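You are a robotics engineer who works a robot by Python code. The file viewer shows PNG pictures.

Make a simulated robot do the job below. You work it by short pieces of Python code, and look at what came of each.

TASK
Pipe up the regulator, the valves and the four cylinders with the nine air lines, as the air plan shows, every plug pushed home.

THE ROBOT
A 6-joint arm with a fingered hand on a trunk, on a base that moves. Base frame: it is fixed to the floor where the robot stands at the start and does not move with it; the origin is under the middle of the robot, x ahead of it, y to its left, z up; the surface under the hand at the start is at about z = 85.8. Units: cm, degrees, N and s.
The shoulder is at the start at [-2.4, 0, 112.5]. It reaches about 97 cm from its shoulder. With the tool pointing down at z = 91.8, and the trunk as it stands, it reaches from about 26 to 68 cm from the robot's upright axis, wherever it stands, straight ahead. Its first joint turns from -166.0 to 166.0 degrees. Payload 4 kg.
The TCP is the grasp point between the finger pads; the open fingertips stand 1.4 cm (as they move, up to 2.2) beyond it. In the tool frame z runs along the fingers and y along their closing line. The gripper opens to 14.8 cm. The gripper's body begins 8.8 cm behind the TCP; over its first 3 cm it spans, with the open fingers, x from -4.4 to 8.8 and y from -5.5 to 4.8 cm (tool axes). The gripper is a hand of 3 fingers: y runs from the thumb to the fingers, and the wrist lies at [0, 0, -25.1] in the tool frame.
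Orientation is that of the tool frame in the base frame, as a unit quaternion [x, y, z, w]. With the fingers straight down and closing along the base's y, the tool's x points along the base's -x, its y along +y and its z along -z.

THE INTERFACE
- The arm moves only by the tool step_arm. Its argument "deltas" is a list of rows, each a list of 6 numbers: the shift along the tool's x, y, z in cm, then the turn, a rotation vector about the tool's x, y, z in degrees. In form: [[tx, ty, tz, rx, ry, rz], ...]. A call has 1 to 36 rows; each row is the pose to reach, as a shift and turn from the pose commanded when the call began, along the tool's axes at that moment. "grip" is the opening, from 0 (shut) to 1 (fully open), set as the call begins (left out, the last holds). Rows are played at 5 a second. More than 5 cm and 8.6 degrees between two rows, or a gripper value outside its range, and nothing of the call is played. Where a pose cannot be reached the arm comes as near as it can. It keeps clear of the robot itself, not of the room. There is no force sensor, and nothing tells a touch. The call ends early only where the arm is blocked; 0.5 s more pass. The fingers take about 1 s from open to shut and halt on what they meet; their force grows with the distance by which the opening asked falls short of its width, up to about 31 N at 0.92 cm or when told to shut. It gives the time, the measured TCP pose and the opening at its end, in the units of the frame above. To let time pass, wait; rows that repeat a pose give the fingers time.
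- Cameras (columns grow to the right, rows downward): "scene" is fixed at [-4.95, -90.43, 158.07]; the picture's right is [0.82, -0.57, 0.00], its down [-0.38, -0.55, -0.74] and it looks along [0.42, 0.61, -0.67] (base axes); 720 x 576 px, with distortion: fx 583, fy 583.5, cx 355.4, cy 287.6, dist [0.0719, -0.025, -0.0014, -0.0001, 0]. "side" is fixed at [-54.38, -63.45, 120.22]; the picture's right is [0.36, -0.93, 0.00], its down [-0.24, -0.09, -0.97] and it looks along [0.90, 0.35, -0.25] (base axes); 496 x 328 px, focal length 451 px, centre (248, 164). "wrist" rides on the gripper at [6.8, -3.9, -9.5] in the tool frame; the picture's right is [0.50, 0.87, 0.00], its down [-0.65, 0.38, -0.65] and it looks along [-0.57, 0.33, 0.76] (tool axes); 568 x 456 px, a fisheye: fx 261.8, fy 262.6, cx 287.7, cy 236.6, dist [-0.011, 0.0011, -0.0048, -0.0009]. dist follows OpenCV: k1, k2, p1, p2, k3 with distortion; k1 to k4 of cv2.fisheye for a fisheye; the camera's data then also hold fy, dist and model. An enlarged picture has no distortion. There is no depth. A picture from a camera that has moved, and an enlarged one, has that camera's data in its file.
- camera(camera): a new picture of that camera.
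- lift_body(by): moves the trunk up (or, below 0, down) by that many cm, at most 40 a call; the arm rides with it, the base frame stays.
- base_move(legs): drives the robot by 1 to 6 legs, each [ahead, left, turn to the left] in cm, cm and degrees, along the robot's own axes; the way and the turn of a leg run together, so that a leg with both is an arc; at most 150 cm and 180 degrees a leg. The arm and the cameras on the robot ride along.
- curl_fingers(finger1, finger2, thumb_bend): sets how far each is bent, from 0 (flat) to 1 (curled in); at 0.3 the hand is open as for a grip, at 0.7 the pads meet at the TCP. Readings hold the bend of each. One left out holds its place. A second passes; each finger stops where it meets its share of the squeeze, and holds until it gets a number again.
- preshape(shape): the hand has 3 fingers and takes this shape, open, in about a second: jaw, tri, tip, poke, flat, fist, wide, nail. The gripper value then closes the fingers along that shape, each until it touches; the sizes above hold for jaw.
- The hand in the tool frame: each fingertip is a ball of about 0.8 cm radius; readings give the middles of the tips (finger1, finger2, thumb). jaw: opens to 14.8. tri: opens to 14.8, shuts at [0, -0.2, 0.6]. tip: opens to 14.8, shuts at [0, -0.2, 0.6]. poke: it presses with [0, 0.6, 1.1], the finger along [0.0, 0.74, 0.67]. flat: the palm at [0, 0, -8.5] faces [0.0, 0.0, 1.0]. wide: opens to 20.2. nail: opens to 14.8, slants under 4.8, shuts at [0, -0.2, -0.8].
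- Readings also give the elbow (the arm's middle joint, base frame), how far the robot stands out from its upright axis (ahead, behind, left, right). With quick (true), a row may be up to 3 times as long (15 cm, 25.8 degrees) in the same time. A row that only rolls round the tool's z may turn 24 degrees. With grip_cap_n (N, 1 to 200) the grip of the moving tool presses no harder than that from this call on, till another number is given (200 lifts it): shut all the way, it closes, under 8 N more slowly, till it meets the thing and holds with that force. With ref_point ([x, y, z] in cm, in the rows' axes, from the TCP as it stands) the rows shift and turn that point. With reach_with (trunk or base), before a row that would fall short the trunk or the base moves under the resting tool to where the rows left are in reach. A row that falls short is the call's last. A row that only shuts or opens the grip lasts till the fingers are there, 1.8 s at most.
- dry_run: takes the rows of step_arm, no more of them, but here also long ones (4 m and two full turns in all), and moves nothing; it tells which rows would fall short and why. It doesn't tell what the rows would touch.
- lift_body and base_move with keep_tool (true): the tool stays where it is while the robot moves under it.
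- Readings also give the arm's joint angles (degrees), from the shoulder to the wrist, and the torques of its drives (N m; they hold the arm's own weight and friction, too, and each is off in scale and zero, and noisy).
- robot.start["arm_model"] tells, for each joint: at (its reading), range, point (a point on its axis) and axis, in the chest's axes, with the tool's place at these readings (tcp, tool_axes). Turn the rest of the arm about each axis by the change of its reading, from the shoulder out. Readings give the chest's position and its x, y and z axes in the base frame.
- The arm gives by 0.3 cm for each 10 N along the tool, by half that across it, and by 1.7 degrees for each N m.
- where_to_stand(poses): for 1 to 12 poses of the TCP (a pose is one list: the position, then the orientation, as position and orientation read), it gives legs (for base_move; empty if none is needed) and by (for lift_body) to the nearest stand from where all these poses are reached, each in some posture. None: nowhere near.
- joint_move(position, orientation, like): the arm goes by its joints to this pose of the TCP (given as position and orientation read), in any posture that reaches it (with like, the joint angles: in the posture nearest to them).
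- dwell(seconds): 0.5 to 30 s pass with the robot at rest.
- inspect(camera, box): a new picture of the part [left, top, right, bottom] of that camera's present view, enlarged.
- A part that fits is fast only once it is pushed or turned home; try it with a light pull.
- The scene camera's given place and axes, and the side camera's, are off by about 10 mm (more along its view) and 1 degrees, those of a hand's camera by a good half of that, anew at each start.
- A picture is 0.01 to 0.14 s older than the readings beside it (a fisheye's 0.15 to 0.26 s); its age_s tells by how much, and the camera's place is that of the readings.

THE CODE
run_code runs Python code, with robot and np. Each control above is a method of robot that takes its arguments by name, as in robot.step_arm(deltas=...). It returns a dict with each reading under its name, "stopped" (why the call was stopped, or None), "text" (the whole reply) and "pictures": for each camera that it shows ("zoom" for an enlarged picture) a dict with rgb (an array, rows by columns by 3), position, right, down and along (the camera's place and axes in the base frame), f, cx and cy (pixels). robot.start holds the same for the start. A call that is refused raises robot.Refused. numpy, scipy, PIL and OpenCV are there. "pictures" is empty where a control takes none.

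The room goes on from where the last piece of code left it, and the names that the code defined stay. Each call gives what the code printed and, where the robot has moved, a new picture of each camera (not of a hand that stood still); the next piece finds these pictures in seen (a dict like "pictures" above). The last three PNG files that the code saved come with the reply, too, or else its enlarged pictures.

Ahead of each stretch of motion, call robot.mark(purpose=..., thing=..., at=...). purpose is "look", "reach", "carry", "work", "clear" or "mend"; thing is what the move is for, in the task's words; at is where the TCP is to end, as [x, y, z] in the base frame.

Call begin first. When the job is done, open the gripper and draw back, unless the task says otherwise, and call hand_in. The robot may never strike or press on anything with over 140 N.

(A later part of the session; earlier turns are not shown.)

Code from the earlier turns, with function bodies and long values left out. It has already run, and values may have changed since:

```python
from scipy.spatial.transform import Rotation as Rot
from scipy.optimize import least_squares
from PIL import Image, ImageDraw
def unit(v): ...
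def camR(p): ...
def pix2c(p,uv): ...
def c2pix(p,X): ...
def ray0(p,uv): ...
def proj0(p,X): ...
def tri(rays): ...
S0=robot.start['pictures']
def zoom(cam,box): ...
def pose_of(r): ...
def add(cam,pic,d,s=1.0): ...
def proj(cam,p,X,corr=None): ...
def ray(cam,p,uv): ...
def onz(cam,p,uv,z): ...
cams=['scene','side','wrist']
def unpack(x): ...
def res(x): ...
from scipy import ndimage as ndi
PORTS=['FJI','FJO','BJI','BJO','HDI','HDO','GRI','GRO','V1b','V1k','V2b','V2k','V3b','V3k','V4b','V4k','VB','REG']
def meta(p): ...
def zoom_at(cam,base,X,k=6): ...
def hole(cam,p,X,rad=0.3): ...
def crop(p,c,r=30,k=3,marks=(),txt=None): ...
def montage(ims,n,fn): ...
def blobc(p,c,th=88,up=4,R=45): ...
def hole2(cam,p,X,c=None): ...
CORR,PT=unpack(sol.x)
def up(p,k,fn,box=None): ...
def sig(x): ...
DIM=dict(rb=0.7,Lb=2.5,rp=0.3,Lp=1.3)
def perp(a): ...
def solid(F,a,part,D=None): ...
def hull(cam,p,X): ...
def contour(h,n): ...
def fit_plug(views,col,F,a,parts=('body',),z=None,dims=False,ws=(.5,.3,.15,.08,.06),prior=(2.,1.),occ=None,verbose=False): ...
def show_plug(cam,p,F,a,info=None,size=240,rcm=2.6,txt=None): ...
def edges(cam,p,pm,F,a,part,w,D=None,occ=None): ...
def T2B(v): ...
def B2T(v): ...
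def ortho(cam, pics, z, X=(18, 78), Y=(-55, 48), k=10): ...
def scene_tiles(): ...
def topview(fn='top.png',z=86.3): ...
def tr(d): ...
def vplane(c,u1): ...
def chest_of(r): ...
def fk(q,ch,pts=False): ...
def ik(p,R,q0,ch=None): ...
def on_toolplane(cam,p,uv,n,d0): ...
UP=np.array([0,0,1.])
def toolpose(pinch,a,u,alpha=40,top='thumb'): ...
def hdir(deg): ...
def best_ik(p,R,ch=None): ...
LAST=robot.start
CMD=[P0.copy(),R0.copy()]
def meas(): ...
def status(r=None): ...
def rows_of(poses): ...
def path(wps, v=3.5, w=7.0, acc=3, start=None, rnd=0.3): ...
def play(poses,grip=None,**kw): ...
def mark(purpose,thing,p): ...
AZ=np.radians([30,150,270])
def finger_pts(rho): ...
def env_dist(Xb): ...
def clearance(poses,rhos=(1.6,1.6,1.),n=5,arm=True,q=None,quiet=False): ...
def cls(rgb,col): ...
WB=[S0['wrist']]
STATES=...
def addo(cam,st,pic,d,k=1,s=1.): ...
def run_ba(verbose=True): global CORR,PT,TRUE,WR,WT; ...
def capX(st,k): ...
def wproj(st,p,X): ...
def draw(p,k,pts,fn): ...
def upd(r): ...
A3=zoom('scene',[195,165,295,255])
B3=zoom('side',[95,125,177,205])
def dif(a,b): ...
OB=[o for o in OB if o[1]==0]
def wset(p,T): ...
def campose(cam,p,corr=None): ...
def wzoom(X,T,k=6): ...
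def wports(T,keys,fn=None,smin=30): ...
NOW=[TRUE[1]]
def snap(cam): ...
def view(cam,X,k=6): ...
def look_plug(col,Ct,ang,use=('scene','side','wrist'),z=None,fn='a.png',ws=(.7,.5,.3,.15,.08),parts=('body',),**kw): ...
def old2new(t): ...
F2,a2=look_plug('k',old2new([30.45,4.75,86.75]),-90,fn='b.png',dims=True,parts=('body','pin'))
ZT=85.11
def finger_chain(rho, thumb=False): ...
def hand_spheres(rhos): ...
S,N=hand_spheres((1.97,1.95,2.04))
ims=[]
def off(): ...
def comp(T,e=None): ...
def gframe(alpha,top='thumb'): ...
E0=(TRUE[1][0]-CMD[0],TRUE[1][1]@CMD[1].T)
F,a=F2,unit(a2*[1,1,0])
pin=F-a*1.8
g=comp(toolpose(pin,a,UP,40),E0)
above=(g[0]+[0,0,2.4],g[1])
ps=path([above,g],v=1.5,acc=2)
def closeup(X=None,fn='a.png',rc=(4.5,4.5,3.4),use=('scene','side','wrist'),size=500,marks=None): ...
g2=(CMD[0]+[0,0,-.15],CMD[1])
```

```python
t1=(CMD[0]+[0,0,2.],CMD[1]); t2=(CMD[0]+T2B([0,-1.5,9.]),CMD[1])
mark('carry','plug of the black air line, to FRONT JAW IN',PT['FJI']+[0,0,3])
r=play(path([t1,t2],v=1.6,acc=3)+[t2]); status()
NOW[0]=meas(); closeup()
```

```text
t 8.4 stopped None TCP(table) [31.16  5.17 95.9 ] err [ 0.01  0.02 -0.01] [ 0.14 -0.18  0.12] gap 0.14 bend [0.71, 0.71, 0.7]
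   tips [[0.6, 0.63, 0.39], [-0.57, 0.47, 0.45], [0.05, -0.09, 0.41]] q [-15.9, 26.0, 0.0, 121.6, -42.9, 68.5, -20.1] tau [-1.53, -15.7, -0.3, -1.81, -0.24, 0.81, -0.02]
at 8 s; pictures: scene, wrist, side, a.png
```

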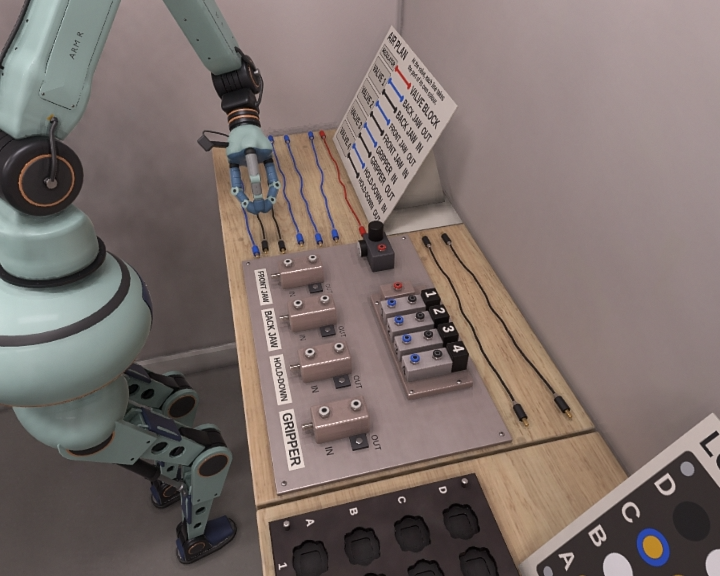

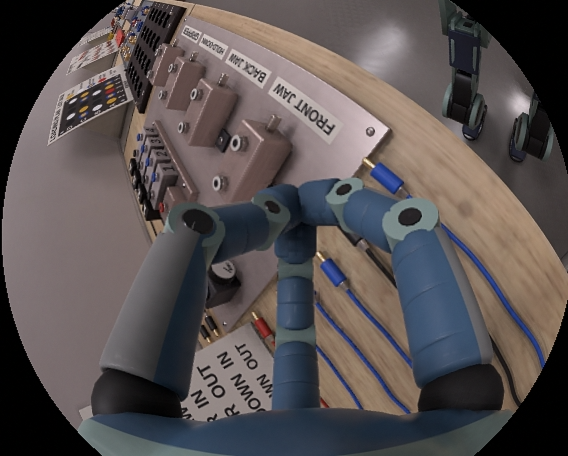

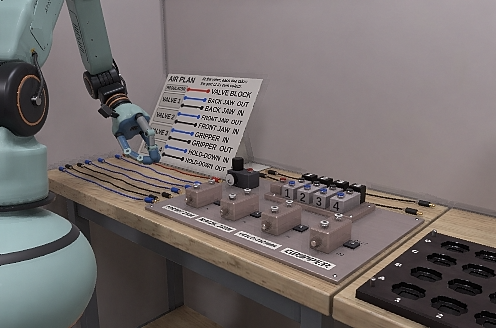

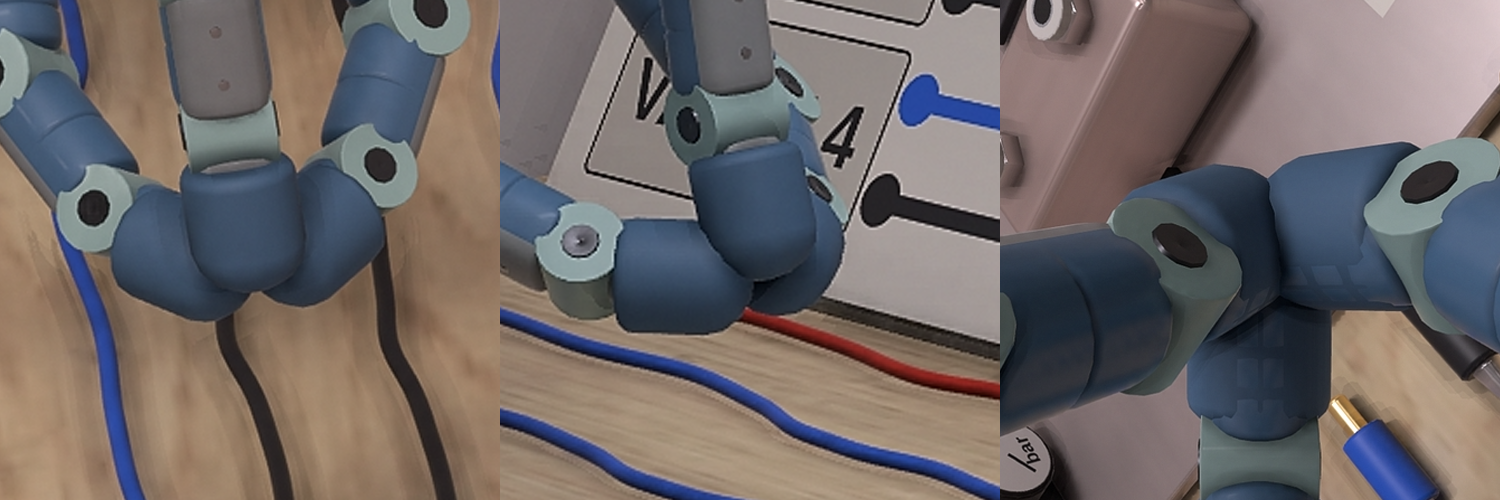

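```python
def add_state(keys=PORTS,fn=None,T=None):
    st=len(STATES); T=T or (CMD[0].copy(),CMD[1].copy())
    o_=wports(T,keys,fn)
    STATES.append(dict(m=meas(),w=(np.array(WB[0]['position']),camR(WB[0])),c=(CMD[0].copy(),CMD[1].copy())))
    for k,(p,c) in o_.items(): OB.append(('wrist',st,k,p,c,.5))
    print({k:(c-proj('wrist',p,PT[k])[0]).round(1).tolist() for k,(p,c) in o_.items()})
    return st
st=add_state(fn='b.png'); run_ba(); NOW[0]=TRUE[st]
for k in ['FJI','GRI','V1k','V4b','S1']: print(k,B2T(PT[k]))
def topzoom(Xr,Yr,fn='top.png',k=25,z=None,cam='scene'):
    z=ZT+.63 if z is None else z
    if cam=='scene':
        c=proj('scene',S0['scene'],T2B([[x,y,z] for x in Xr for y in Yr])); lo=np.clip(c.min(0)-3,0,[720,576]); hi=np.clip(c.max(0)+3,0,[720,576])
        pics=[zoom('scene',[*lo,*hi])]
    Image.fromarray(ortho(cam,pics,z,X=Xr,Y=Yr,k=k)).save(fn)
topzoom((23,55),(-3,22))
```

```text
{'FJI': [-3.9, -2.4], 'FJO': [-3.0, -0.3], 'BJI': [-5.0, -3.6], 'BJO': [-5.0, -2.5], 'HDI': [-5.1, -3.7], 'HDO': [-5.2, -3.1], 'GRO': [-5.0, -3.2], 'V1b': [-3.3, -0.7], 'V2b': [-3.5, -0.8], 'V3b': [-4.1, -1.5], 'V4b': [-4.2, -1.7], 'VB': [-2.4, -0.3]}
rms 0.3850059417559501 worst [('wrist', 1, 'HDI', array([2.1, 2.5])), ('side', 0, '@tP', array([ 0.2, -1.4])), ('scene', 0, '@tP', array([0.3, 1.3])), ('scene', 0, '@1P', array([-0.2, -1.2])), ('wrist', 1, 'V4b', array([1.2, 0.1]))]
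scene [-0.659 -0.486  0.755] [ 0.638  0.983 -2.119]
side [-0.047 -0.015  0.243] [-0.145 -0.069 -1.087]
wx [0.187 0.05  0.338] [-0.975  0.186 -0.009]
state 0 true-meas [-0.028  0.001 -0.007] [-0.006 -0.024  0.091] true-cmd [-0.028  0.001 -0.007] [-0.006 -0.024  0.091]
state 1 true-meas [0.006 0.037 0.045] [-0.085  0.055  0.065] true-cmd [ 0.121 -0.164  0.022] [ 0.059 -0.179  0.282]
state 2 true-meas [-0.004 -0.073 -0.055] [ 0.105 -0.062 -0.049] true-cmd [ 0.006 -0.054 -0.062] [ 0.243 -0.242  0.068]
FJI [34.245 -6.414 90.937]
GRI [ 34.255 -39.901  90.94 ]
V1k [ 53.074 -21.362  91.05 ]
V4b [ 49.489 -33.92   91.048]
S1 [27.104  0.806 86.004]
at 8 s; pictures: b.png, top.png
```

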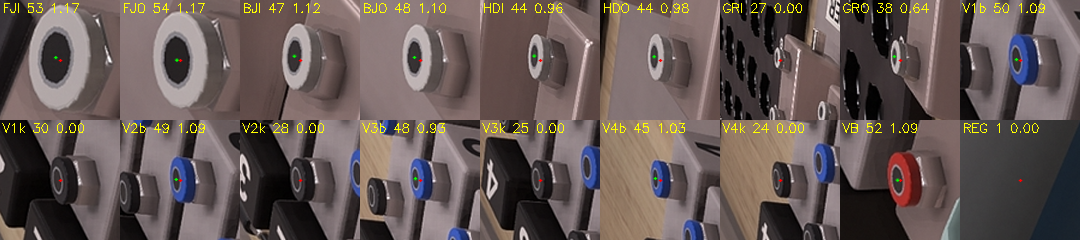

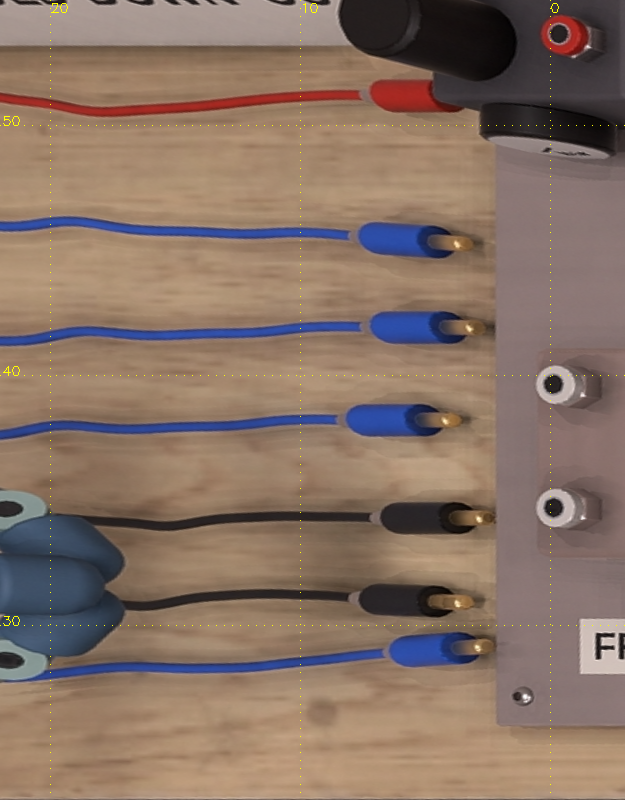

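```python
F,a=look_plug('b',[38.2,6.1,ZT+.63],-90,fn='b.png')
a=unit(a*[1,1,0]); pin=F-a*1.75; pin[2]=ZT+.8-.12
g=toolpose(pin,a,UP,40); above=(g[0]+[0,0,2.8],g[1])
ps=path([above,g],v=2,acc=3); clearance(ps,(1.97,1.95,2.04))
mark('reach','plug of a blue air line',g[0])
r=play(ps+[g],grip=2.6/14.8); status()
def locate(keys=PORTS,fn=None,prior=(.12,.35)):
    # tool pose from the ports that the wrist camera sees
    T0=(CMD[0]+E1[0],E1[1]@CMD[1]); o_=wports(T0,keys,fn)
    def mk(x): return T0[0]+x[3:],Rot.from_rotvec(x[:3]).as_matrix()@T0[1]
    def f(x):
        T=mk(x); return np.concatenate([(proj('wrist',wset(p,T),PT[k])[0]-c)/.5 for k,(p,c) in o_.items()]+[x[3:]/prior[0],x[:3]/np.radians(prior[1])])
    s=least_squares(f,np.zeros(6),loss='cauchy',f_scale=3,x_scale=[.001]*3+[.05]*3); T=mk(s.x); NOW[0]=T
    print('located by',len(o_),'ports: true-cmd',B2T(T[0]-CMD[0]).round(2),np.degrees(B2T(Rot.from_matrix(T[1]@CMD[1].T).as_rotvec())).round(2),'res',np.abs(s.fun[:2*len(o_)]).max().round(1) if o_ else None)
    return T
E1=(np.zeros(3),np.eye(3))
T=locate(prior=(.3,.6)); print('tips above bench',(T[0]+np.array(LAST['fingertips'])@T[1].T)[:,2]-ZT)
closeup()
```

```text
front [38.22  4.99 85.75] dir -90.0 pitch 0.0 [60, 45, 70] 0.33 
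10 rows; clear: [(-0.25, 'table', 'f0_0', 9), (2.82, 'board', 'f2_0', 9), (8.22, 'FJ', 'f2_0', 9), (8.89, 'plan', 'f1_8', 9), (9.77, 'portFJO', 'f2_0', 9)]
   ik err 0.00 qmin [-16.  27.   0. 106. -46.  66. -23.] qmax [-12.  44.   0. 121. -43.  69. -20.] max step 3.0 end [-12.  44.   0. 106. -46.  66. -20.]
t 11.1 stopped None TCP(table) [38.2   6.72 86.81] err [-0.02  0.05  0.01] [ 0.07 -0.08 -0.1 ] gap 2.57 bend [0.64, 0.63, 0.63]
   tips [[1.74, 0.98, 0.47], [-1.95, 0.89, 0.6], [0.04, -2.13, 0.65]] q [-12.2, 43.3, 0.0, 106.0, -46.2, 65.8, -20.2] tau [-0.41, -18.51, -0.32, -1.01, 0.27, 0.18, -0.11]
located by 2 ports: true-cmd [-0.09 -0.02  0.15] [-0.13 -0.15 -0.11] res 0.1
tips above bench [0.791 0.786 3.067]
at 11 s; pictures: scene, wrist, side, b.png, a.png
```

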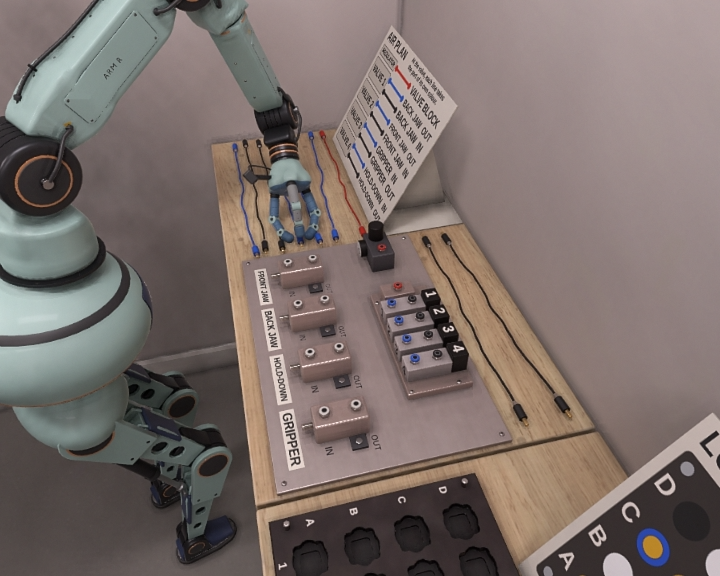

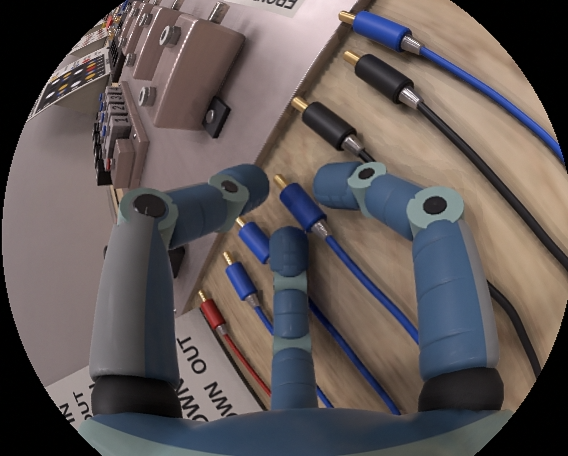

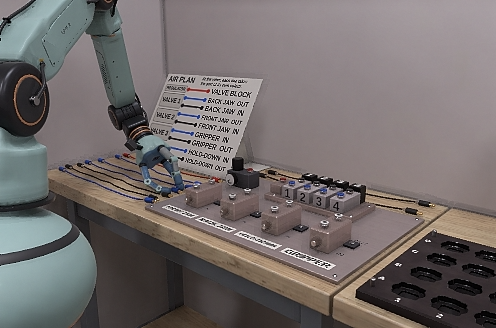

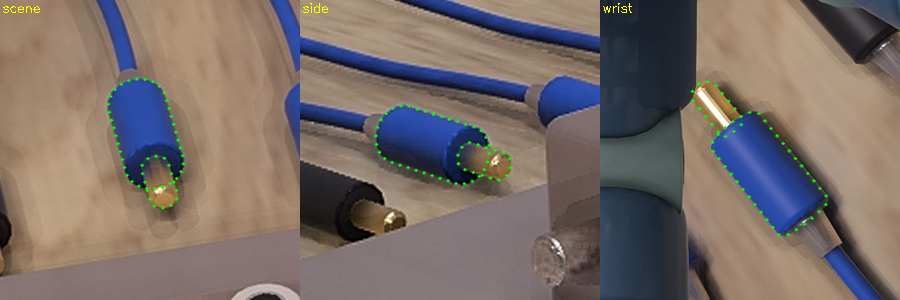

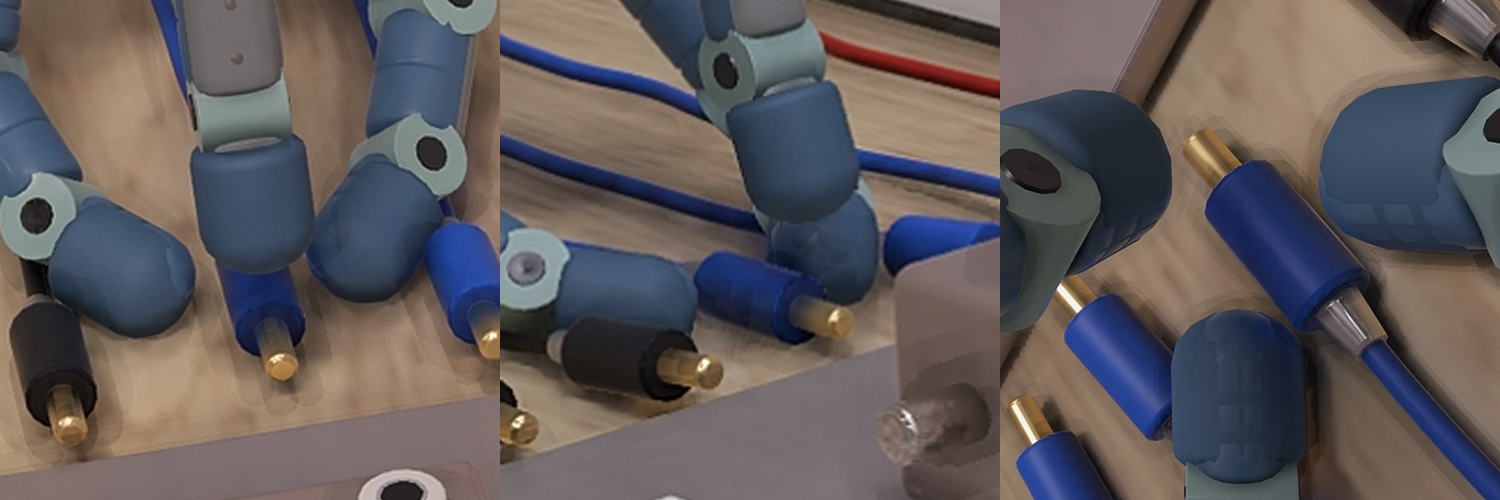

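```python
r=upd(robot.curl_fingers(finger1=.72,finger2=.72,thumb_bend=.67)); status(); print(r['text'][:200])
T=locate(prior=(.3,.6)); print('tips above bench',(T[0]+np.array(LAST['fingertips'])@T[1].T)[:,2]-ZT)
closeup()
```

```text
t 12.0 stopped None TCP(table) [38.23  6.72 86.88] err [0.01 0.05 0.08] [ 0.05  0.02 -0.14] gap 0.78 bend [0.66, 0.66, 0.67]
   tips [[1.16, 0.54, 0.81], [-1.23, 0.52, 0.86], [-0.04, -1.45, 0.62]] q [-12.1, 43.4, 0.0, 106.0, -46.2, 65.8, -20.2] tau [-1.16, -20.09, -0.32, -1.46, -0.23, 0.61, -0.04]
time_s: 12.0
position: [38.08, -7.51, 86.88]
orientation: [0.167, 0.891, -0.415, -0.078]
finger_gap: 0.78
shape: fingers
bend: [0.66, 0.66, 0.67]
fingertips: [[1.16, 0.54, 0.81], [-1.23, 0.52, 0.86], 
located by 3 ports: true-cmd [-0.11 -0.08  0.1 ] [-0.07 -0.06 -0.26] res 0.1
tips above bench [0.857 0.842 2.506]
at 12 s; pictures: scene, wrist, side, a.png
```

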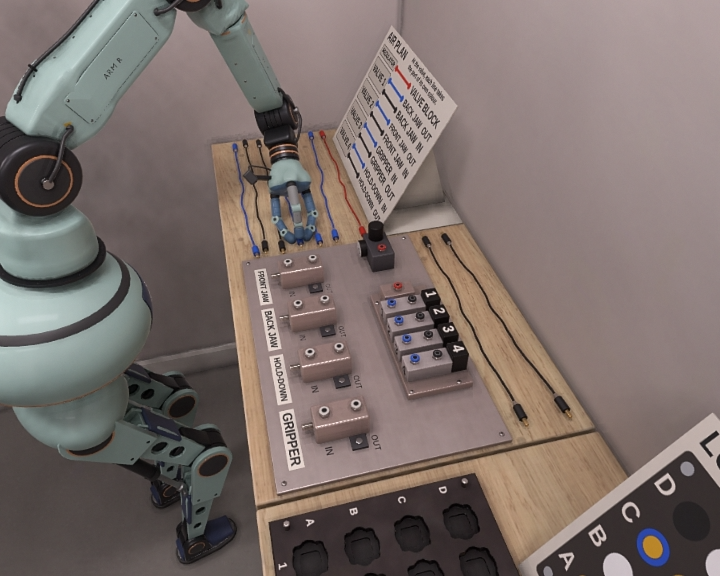

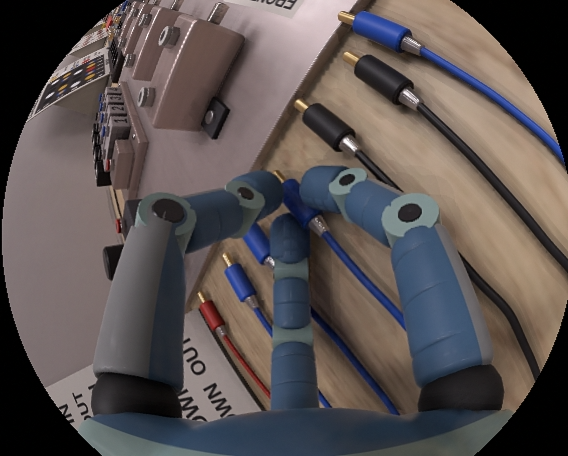

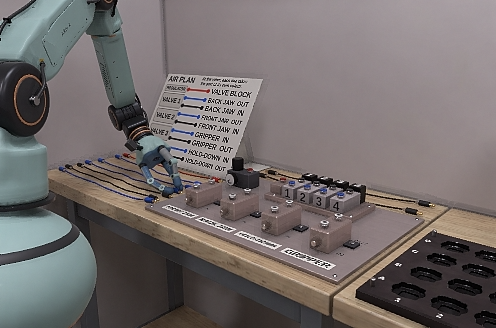

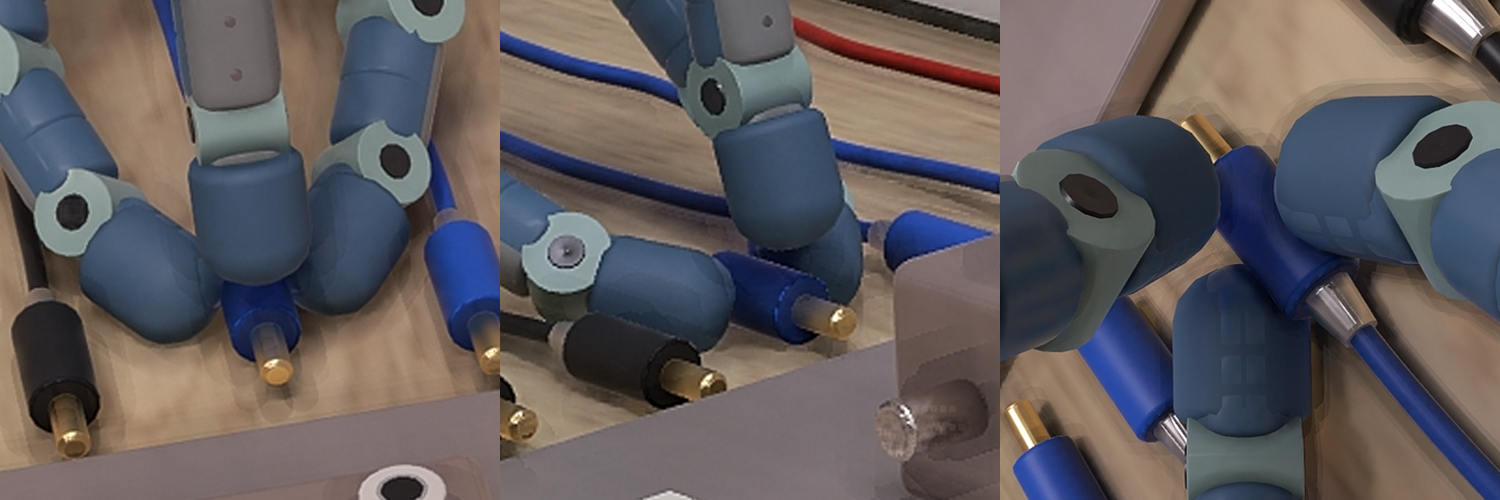

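```python
t1=(CMD[0]+[0,0,2.],CMD[1]); t2=(CMD[0]+T2B([0,-1.,7.]),CMD[1])
mark('carry','plug of the blue air line, to FRONT JAW OUT',PT['FJO']+[0,0,3])
r=play(path([t1,t2],v=1.4,acc=3)+[t2]); status()
T=locate(); closeup()
```

```text
t 14.1 stopped None TCP(table) [38.36  5.69 93.71] err [ 0.14  0.01 -0.09] [ 0.05  0.02 -0.14] gap 0.86 bend [0.66, 0.66, 0.67]
   tips [[1.33, 0.65, 0.82], [-1.23, 0.52, 0.86], [-0.04, -1.45, 0.62]] q [-11.2, 34.1, 0.0, 108.9, -44.9, 69.9, -25.6] tau [-1.01, -18.81, -0.16, -2.71, -0.36, 0.83, -0.07]
located by 11 ports: true-cmd [-0.02 -0.04 -0.07] [ 0.06 -0.02 -0.2 ] res 1.0
at 14 s; pictures: scene, wrist, side, a.png
```

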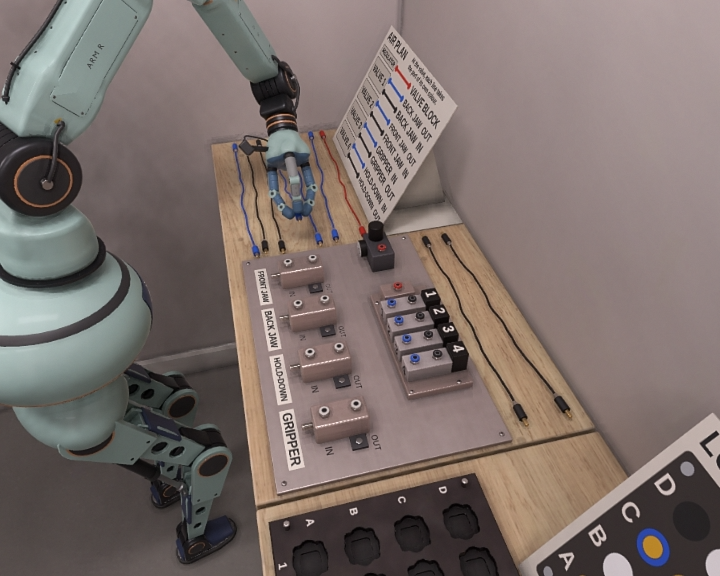

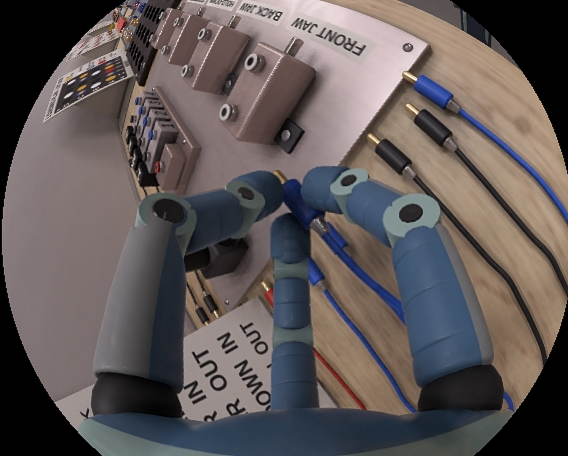

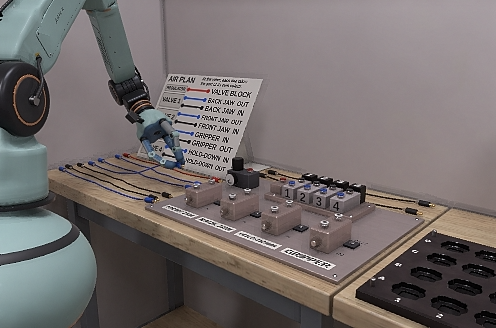

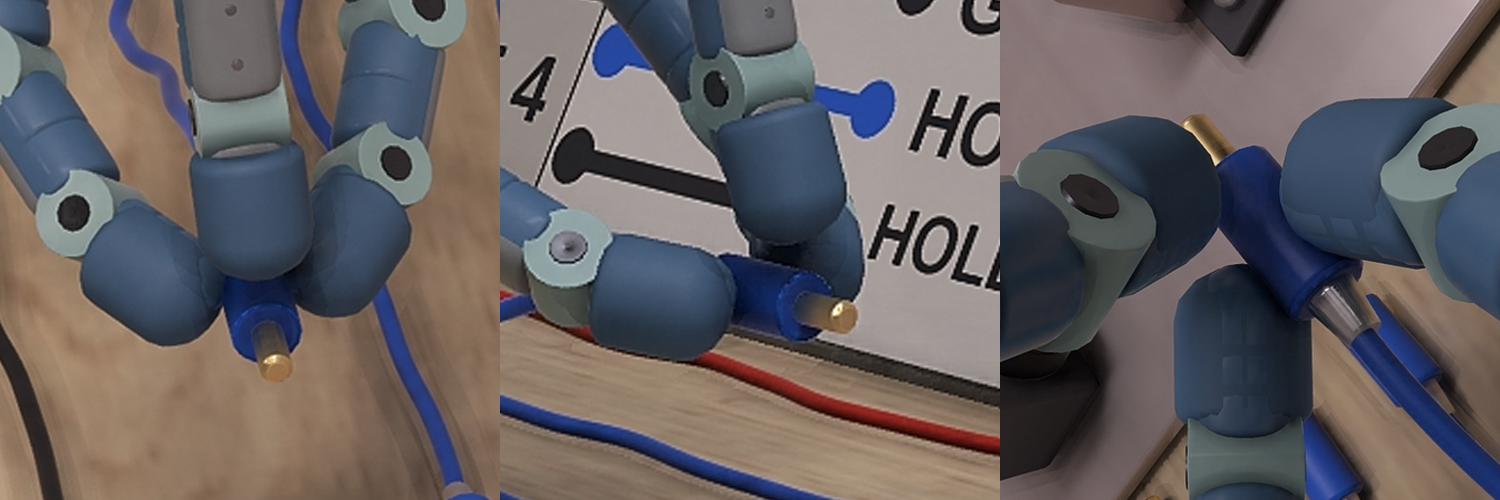

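```python
def fingermask(rgb):
    I=ndi.gaussian_filter(rgb.astype(float),(1,1,0)); R,G,B=I[...,0],I[...,1],I[...,2]; q=(B+4)/(G+4)
    m=(q>1.17)&(q<1.56)&((B+4)/(R+4)>1.35)&((G+4)/(R+4)>1.13)
    return ndi.binary_opening(m,iterations=1).astype(float)
HELD={}
def in_hand(col,use=('scene','side','wrist'),fn='a.png',init=None,ws=(.4,.25,.15,.08,.06),prior=(1.,.5),size=400):
    T=NOW[0]
    if init is None: init=(HELD['F'],HELD['a'])
    F=T[0]+T[1]@init[0]; a=T[1]@init[1]
    views=[(cam,view(cam,F-a*.6)) for cam in use]
    F,a,inf=fit_plug(views,col,F,a,parts=('body','pin'),ws=ws,occ=[fingermask(p['rgb']) for c,p in views],prior=prior)
    Ft,at=(F-T[0])@T[1],a@T[1]; HELD.update(F=Ft,a=at,col=col,Fw=F,aw=a,views=views)
    tips=np.array(LAST['fingertips']); G,pt=gframe(40,HELD.get('top','thumb'))
    rel=(tips-Ft); al=rel@at; uu=unit(G[:,2]-at*(G[:,2]@at))
    print('in hand F',Ft.round(2),'a',at.round(3),'alpha %.1f'%np.degrees(np.arccos(at[2])),inf['n'],round(inf['med'],2),'| tips along',al.round(2),'up',(rel@uu).round(2),'side',(rel@np.cross(at,uu)).round(2))
    print('   world tip',B2T(F+a*DIM['Lp']).round(2),'axis',B2T(a).round(3))
    ims=[]
    for i,(cam,p) in enumerate(views):
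        c=proj(cam,p,F-a*.6)[0]; o,R=campose(cam,p); r=2.6*p['f']/((F-o)@R)[2]
        mk=[(contour(hull(cam,p,solid(F,a,pt)),n)[0],(0,255,0)) for pt,n in(('body',36),('pin',16))]+[(m[3],(255,0,0)) for m in inf['M'][2*i:2*i+2] if len(m[3])]
        ims.append(crop(p,c,r=r,k=size/2/r,marks=mk,txt=cam))
    montage(ims,3,fn); return F,a
G,pt=gframe(40); NOM=(pt+G[:,1]*1.7-G[:,2]*.15,G[:,1])
in_hand('b',init=NOM)
z=zoom('side',[40,120,200,220]); up(z,2,'b.png')
```

```text
in hand F [ 0.01 -0.32  2.17] a [ 0.024 -0.645  0.764] alpha 40.2 [24, 16, 29, 14, 14, 11] 0.51 | tips along [-1.63 -1.58 -0.46] up [0.13 0.2  1.86] side [ 1.36 -1.21 -0.04]
   world tip [38.15  2.57 92.58] axis [-0.027 -1.     0.002]
at 14 s; pictures: a.png, b.png
```

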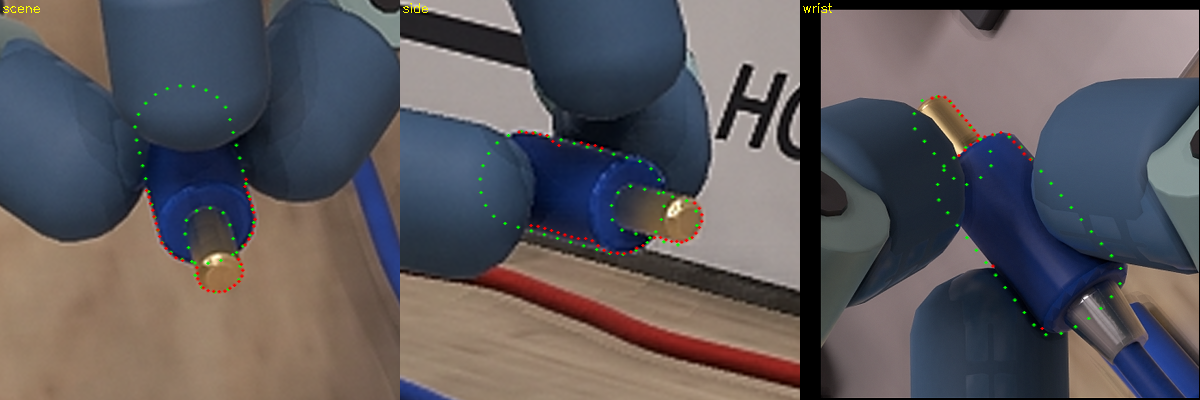

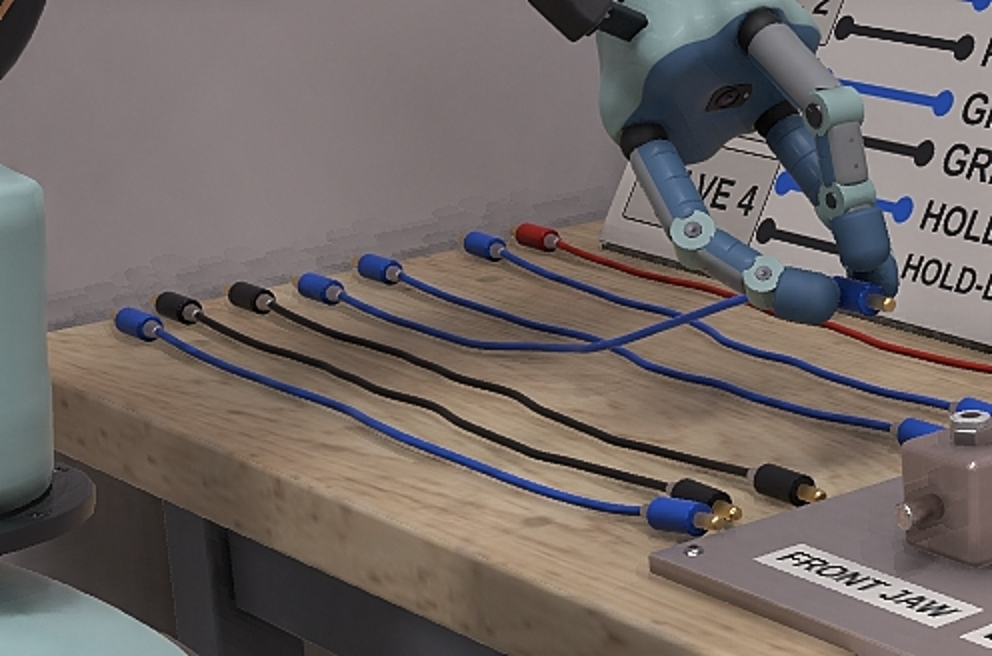

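```python
def held_frame():
    G,pt=gframe(40,HELD.get('top','thumb')); a=HELD['a']; u=unit(G[:,2]-a*(G[:,2]@a)); return np.array([np.cross(a,u),a,u]).T
def plugpose(Fw,a,u):
    R=np.array([np.cross(a,u),a,u]).T@held_frame().T; return np.array(Fw)-R@HELD['F'],R
def over(k,lean,h):  # h: height of the barrel's face over the port's top
    return plugpose(PT[k]+[0,0,h],-UP,hdir(lean))
def tilt(az,deg):  # pin direction az, pitched down by deg; the third finger on top
    d=hdir(az); c,s=np.cos(np.radians(deg)),np.sin(np.radians(deg)); return d*c-UP*s,d*s+UP*c
RH=(1.45,1.4,1.45)
hov=over('FJO',-90,1.19+.7)
mid=plugpose(T2B([38.6,-1.5,96]),*tilt(-90,45)); pre=over('FJO',-90,4.)
ps=path([mid,pre,hov],v=2.5,w=6); clearance(ps,RH); clearance([over('FJO',-90,0)],RH)
r=play(ps+[hov]); status()
T=locate(); in_hand('b',use=('side','wrist'))
```

```text
19 rows; clear: [(1.81, 'portFJO', 'f2_0', 18), (2.42, 'FJ', 'f2_0', 18), (3.72, 'portFJI', 'f0_0', 18), (3.92, 'portBJO', 'f2_8', 18), (3.95, 'BJ', 'f2_8', 18)]
   ik err 0.00 qmin [ -11.   11.    0.  110.  -45.   40. -153.] qmax [ 51.  33.   0. 122.  46.  69. -26.] max step 13.0 end [  51.   31.    0.  112.   46.   65. -153.]
1 rows; clear: [(0.41, 'portFJO', 'f2_0', 0), (0.53, 'FJ', 'f2_0', 0), (2.2, 'BJ', 'f2_8', 0), (2.28, 'portFJI', 'f0_1', 0), (2.66, 'portBJO', 'f2_8', 0)]
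   ik err 0.00 qmin [  51.   33.    0.  112.   47.   63. -155.] qmax [  51.   33.    0.  112.   47.   63. -155.] max step 0 end [  51.   33.    0.  112.   47.   63. -155.]
t 18.2 stopped None TCP(table) [38.86 -7.63 94.7 ] err [ 0.06 -0.07  0.  ] [ 0.04 -0.02  0.13] gap 0.85 bend [0.66, 0.67, 0.67]
   tips [[1.22, 0.56, 0.8], [-1.18, 0.71, 0.68], [-0.04, -1.45, 0.62]] q [50.9, 30.6, 0.0, 111.7, 45.5, 64.9, -153.1] tau [0.74, -18.32, -0.27, -2.61, 0.38, 0.47, -0.01]
located by 6 ports: true-cmd [0.07 0.07 0.11] [-0.17  0.24  0.12] res 0.7
in hand F [ 0.11 -0.65  1.92] a [-0.089 -0.708  0.7  ] alpha 45.6 [22, 30, 13, 14] 0.48 | tips along [-1.74 -1.72 -0.33] up [-0.04 -0.08  1.49] side [ 0.96 -1.44 -0.19]
   world tip [38.92 -6.87 91.74] axis [ 0.108 -0.092 -0.99 ]
at 18 s; pictures: scene, wrist, side, a.png
```

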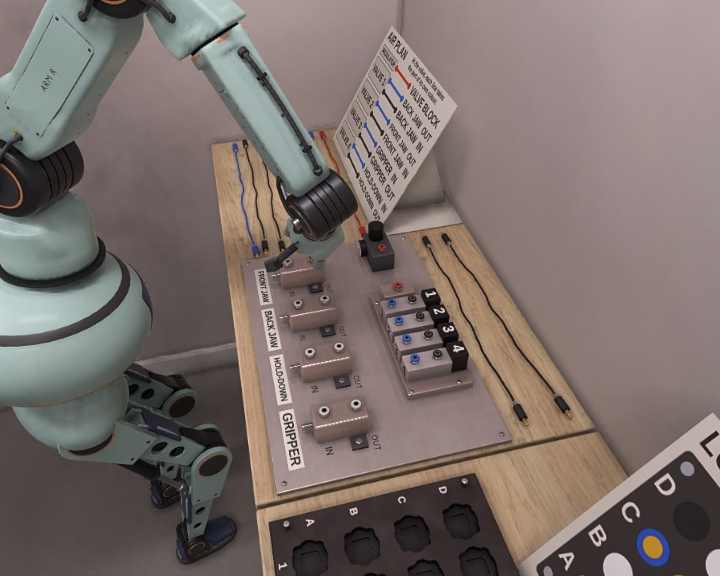

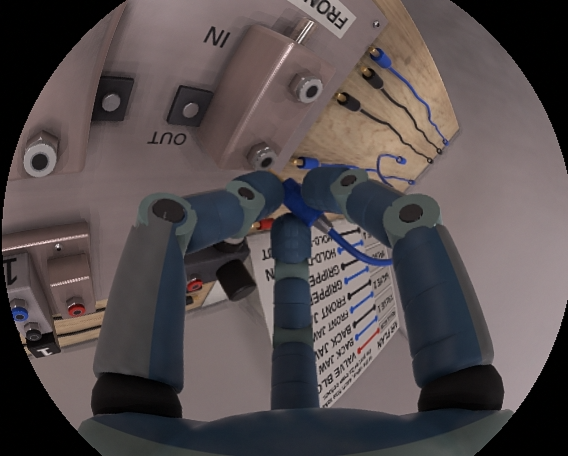

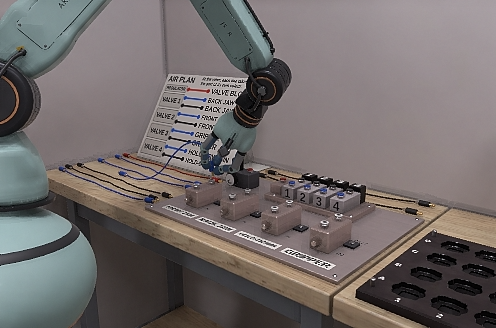

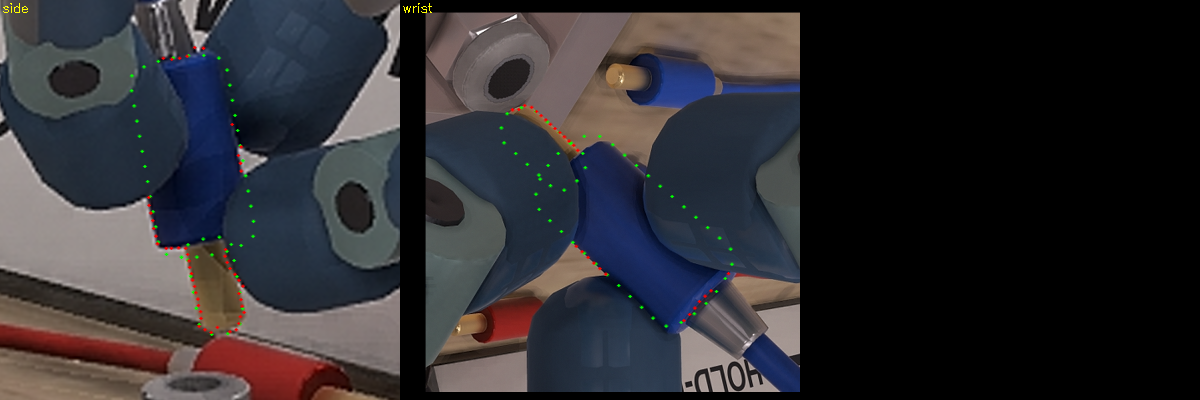

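```python
def fit_views(views,col,F,a,ws=(.3,.2,.12,.08,.06),prior=(1.,.5)):
    return fit_plug(views,col,F,a,parts=('body','pin'),ws=ws,occ=[fingermask(p['rgb']) for c,p in views],prior=prior)
T=NOW[0]; views=HELD['views']
for al in (44,48,52):
    G,pt=gframe(al); c0=np.array([0,.6,.78]); F=T[0]+T[1]@(c0+G[:,1]*1.62-G[:,2]*.15); a=T[1]@G[:,1]
    F,a,inf=fit_views(views,'b',F,a); print(al,(F-T[0])@T[1],a@T[1],inf['n'],inf['med'],B2T(F+a*1.19),B2T(a))
ims=[]
for cam,p in views:
    c=proj(cam,p,F-a*.6)[0]; o,R=campose(cam,p); r=2.4*p['f']/((F-o)@R)[2]
    ims.append(crop(p,c,r=r,k=350/r,marks=[(contour(hull(cam,p,solid(F,a,pt)),n)[0],(0,255,0)) for pt,n in(('body',36),('pin',16))]))
montage(ims,2,'a.png')
z=zoom('side',[60,110,260,215]); up(z,2,'b.png')
```

```text
44 [ 0.047 -0.577  1.964] [ 0.034 -0.812  0.583] [27, 30, 15, 14] 0.6444638209454148 [38.836 -6.972 91.778] [-0.015 -0.246 -0.969]
48 [ 0.054 -0.572  1.956] [ 0.024 -0.811  0.584] [27, 30, 14, 14] 0.5491950256410656 [38.842 -6.972 91.787] [-0.005 -0.246 -0.969]
52 [ 0.037 -0.563  1.997] [ 0.028 -0.82   0.571] [27, 31, 13, 14] 0.5630153336832957 [38.854 -6.957 91.766] [-0.008 -0.261 -0.965]
at 18 s; pictures: a.png, b.png
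```

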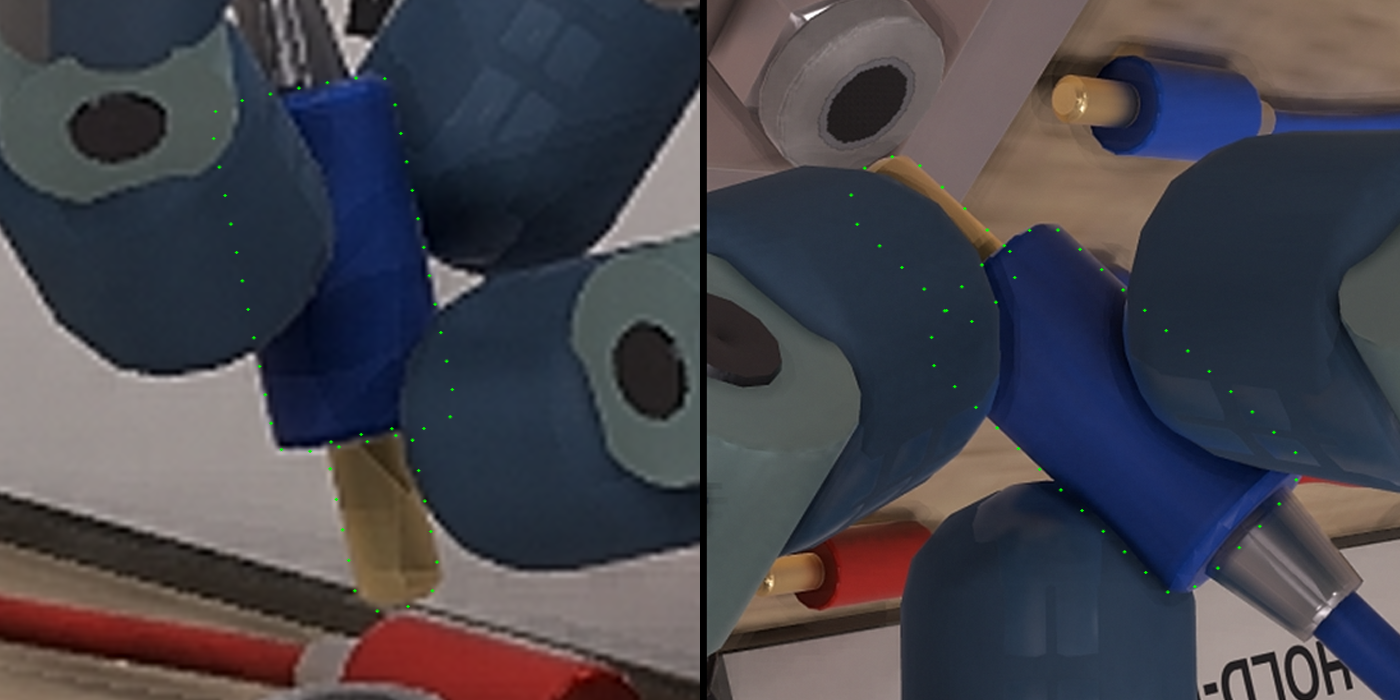

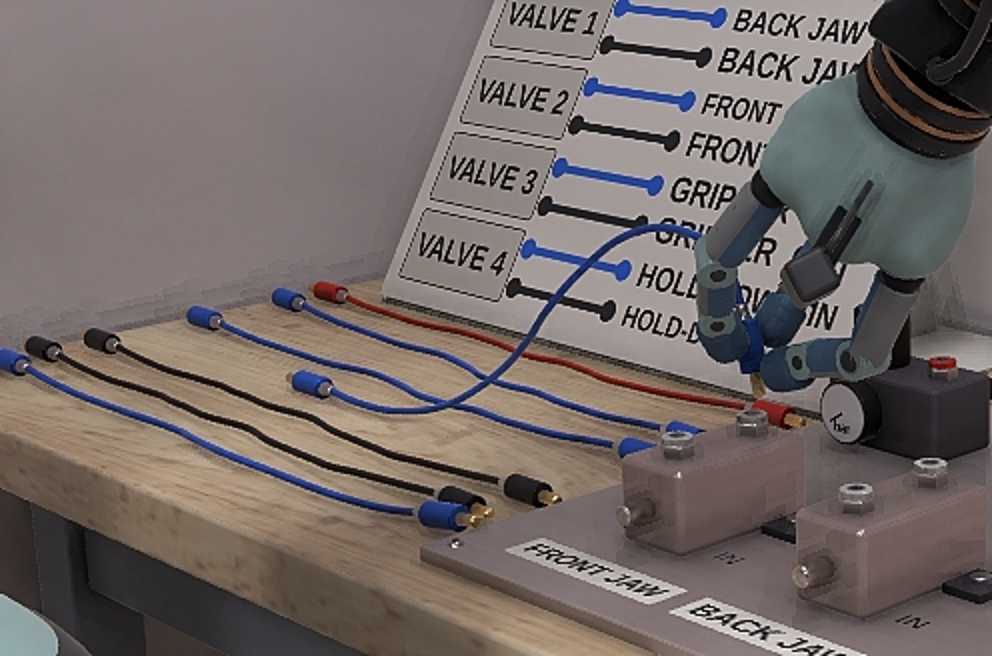

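```python
def in_hand(col,use=('scene','side','wrist'),fn='a.png',alphas=(34,41,48),size=450,keep=False):
    T=NOW[0]; top=HELD.get('top','thumb'); Rz=Rot.from_euler('z',{'thumb':0,'f1':120,'f2':-120}[top],degrees=True).as_matrix()
    tips=np.array(LAST['fingertips']); pair={'thumb':[0,1],'f1':[1,2],'f2':[2,0]}[top]; c0=tips[pair].mean(0)
    inits=[(c0+gframe(al,top)[0][:,1]*HELD.get('along',1.62)-gframe(al,top)[0][:,2]*.15,gframe(al,top)[0][:,1]) for al in alphas]
    if keep: inits.append((HELD['F'],HELD['a']))
    views=[(cam,view(cam,T[0]+T[1]@(c0+gframe(40,top)[0][:,1]*1.))) for cam in use]; occ=[fingermask(p['rgb']) for c,p in views]
    best=None
    for F0,a0 in inits:
        F,a,inf=fit_plug(views,col,T[0]+T[1]@F0,T[1]@a0,parts=('body','pin'),ws=(.3,.2,.12,.08,.06),occ=occ,prior=(.5,.3))
        sc=0
        for cam,p,pt,E,N,s in inf['M']:
            if len(E): e=((proj(cam,p,solid(F,a,pt))@N.T).max(0)-(E*N).sum(1))/np.sqrt(1+(s*.006)**2); sc+=np.exp(-e**2/2).sum()
        if best is None or sc>best[0]: best=(sc,F,a,inf)
    sc,F,a,inf=best
    Ft,at=(F-T[0])@T[1],a@T[1]; HELD.update(F=Ft,a=at,col=col,Fw=F,aw=a,views=views); G=gframe(40,top)[0]
    rel=(tips-Ft); al=rel@at; uu=unit(G[:,2]-at*(G[:,2]@at))
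    print('in hand F',Ft.round(2),'a',at.round(3),'alpha %.1f'%np.degrees(np.arccos(at[2])),inf['n'],'score %.0f'%sc,'| tips along',al.round(2),'up',(rel@uu).round(2),'side',(rel@np.cross(at,uu)).round(2))
    print('   world tip',B2T(F+a*DIM['Lp']).round(2),'axis',B2T(a).round(3))
    ims=[]
    for i,(cam,p) in enumerate(views):
        c=proj(cam,p,F-a*.3)[0]; o,R=campose(cam,p); r=2.8*p['f']/((F-o)@R)[2]
        ims.append(crop(p,c,r=r,k=size/2/r,marks=[(contour(hull(cam,p,solid(F,a,pt)),n)[0],(0,255,0)) for pt,n in(('body',36),('pin',16))],txt=cam))
    montage(ims,len(ims),fn); return F,a
r=upd(robot.curl_fingers(thumb_bend=.693)); status()
T=locate(); in_hand('b',use=('side','wrist')); print(B2T(PT['FJO']))
```

```text
t 19.4 stopped None TCP(table) [38.86 -7.63 94.71] err [ 0.06 -0.07  0.01] [-0.1   0.14 -0.05] gap 0.57 bend [0.66, 0.67, 0.69]
   tips [[1.22, 0.56, 0.8], [-1.18, 0.71, 0.68], [0.01, -0.95, 0.57]] q [50.8, 30.5, 0.0, 111.8, 45.4, 64.8, -153.0] tau [0.91, -17.7, -0.75, -2.66, 0.33, 0.57, -0.04]
located by 7 ports: true-cmd [0.06 0.06 0.11] [-0.09  0.07  0.11] res 13.0
in hand F [ 0.01 -0.55  2.05] a [ 0.028 -0.799  0.6  ] alpha 53.1 [22, 27, 10, 13] score 54 | tips along [-1.6  -1.86 -0.56] up [0.32 0.35 1.42] side [ 1.26 -1.13  0.03]
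   world tip [38.89 -6.88 91.73] axis [-0.005 -0.225 -0.974]
[38.831 -6.41  90.939]
at 19 s; pictures: scene, wrist, side, a.png
```

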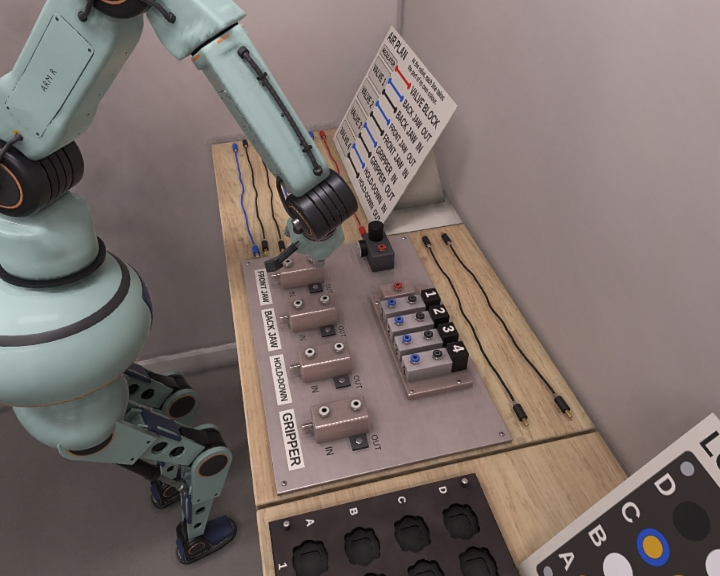

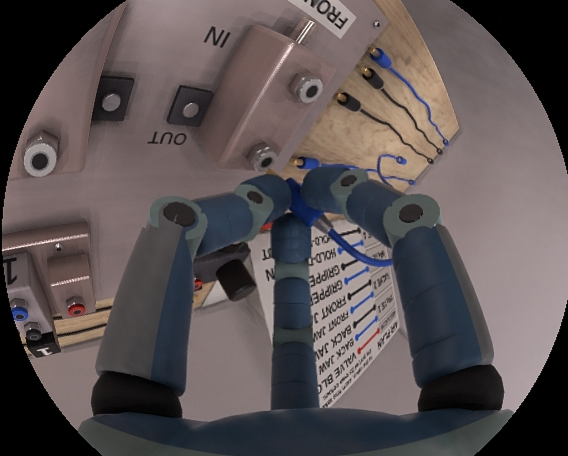

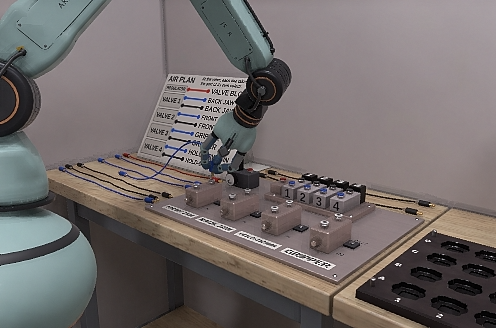

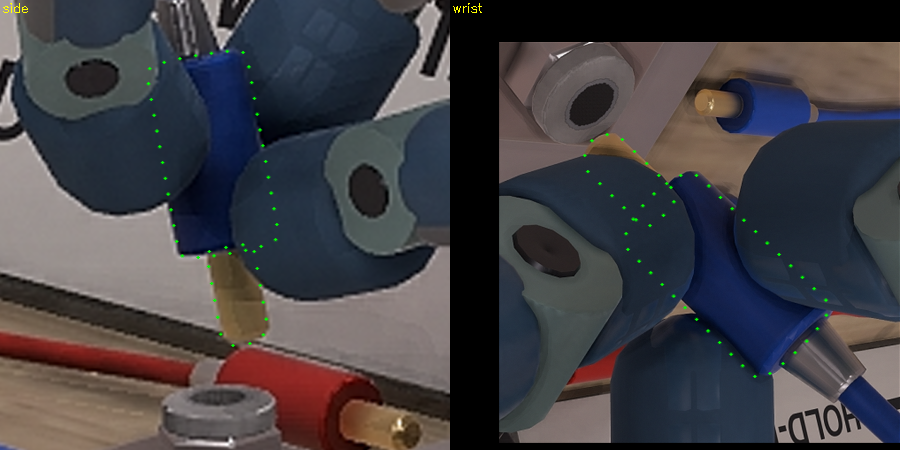

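```python
r=upd(robot.curl_fingers(thumb_bend=.71)); status()
T=locate(); in_hand('b',use=('side','wrist'),keep=True); print(B2T(PT['FJO']))
```

```text
t 20.3 stopped None TCP(table) [38.86 -7.63 94.71] err [ 0.06 -0.07  0.01] [-0.1   0.14 -0.05] gap 0.21 bend [0.66, 0.67, 0.72]
   tips [[1.26, 0.64, 0.78], [-1.18, 0.71, 0.68], [0.05, -0.51, 0.34]] q [50.8, 30.5, 0.0, 111.8, 45.4, 64.8, -153.0] tau [0.92, -17.8, -0.45, -2.52, 0.38, 0.57, -0.01]
located by 6 ports: true-cmd [0.07 0.07 0.11] [-0.22  0.19  0.12] res 0.6
in hand F [ 0.06 -0.46  2.03] a [ 0.018 -0.785  0.619] alpha 51.7 [20, 30, 4, 21] score 59 | tips along [-1.61 -1.77 -1.  ] up [0.29 0.34 1.36] side [ 1.23 -1.21  0.01]
   world tip [38.84 -6.79 91.79] axis [ 0.002 -0.203 -0.979]
[38.831 -6.41  90.939]
at 20 s; pictures: scene, wrist, side, a.png
```

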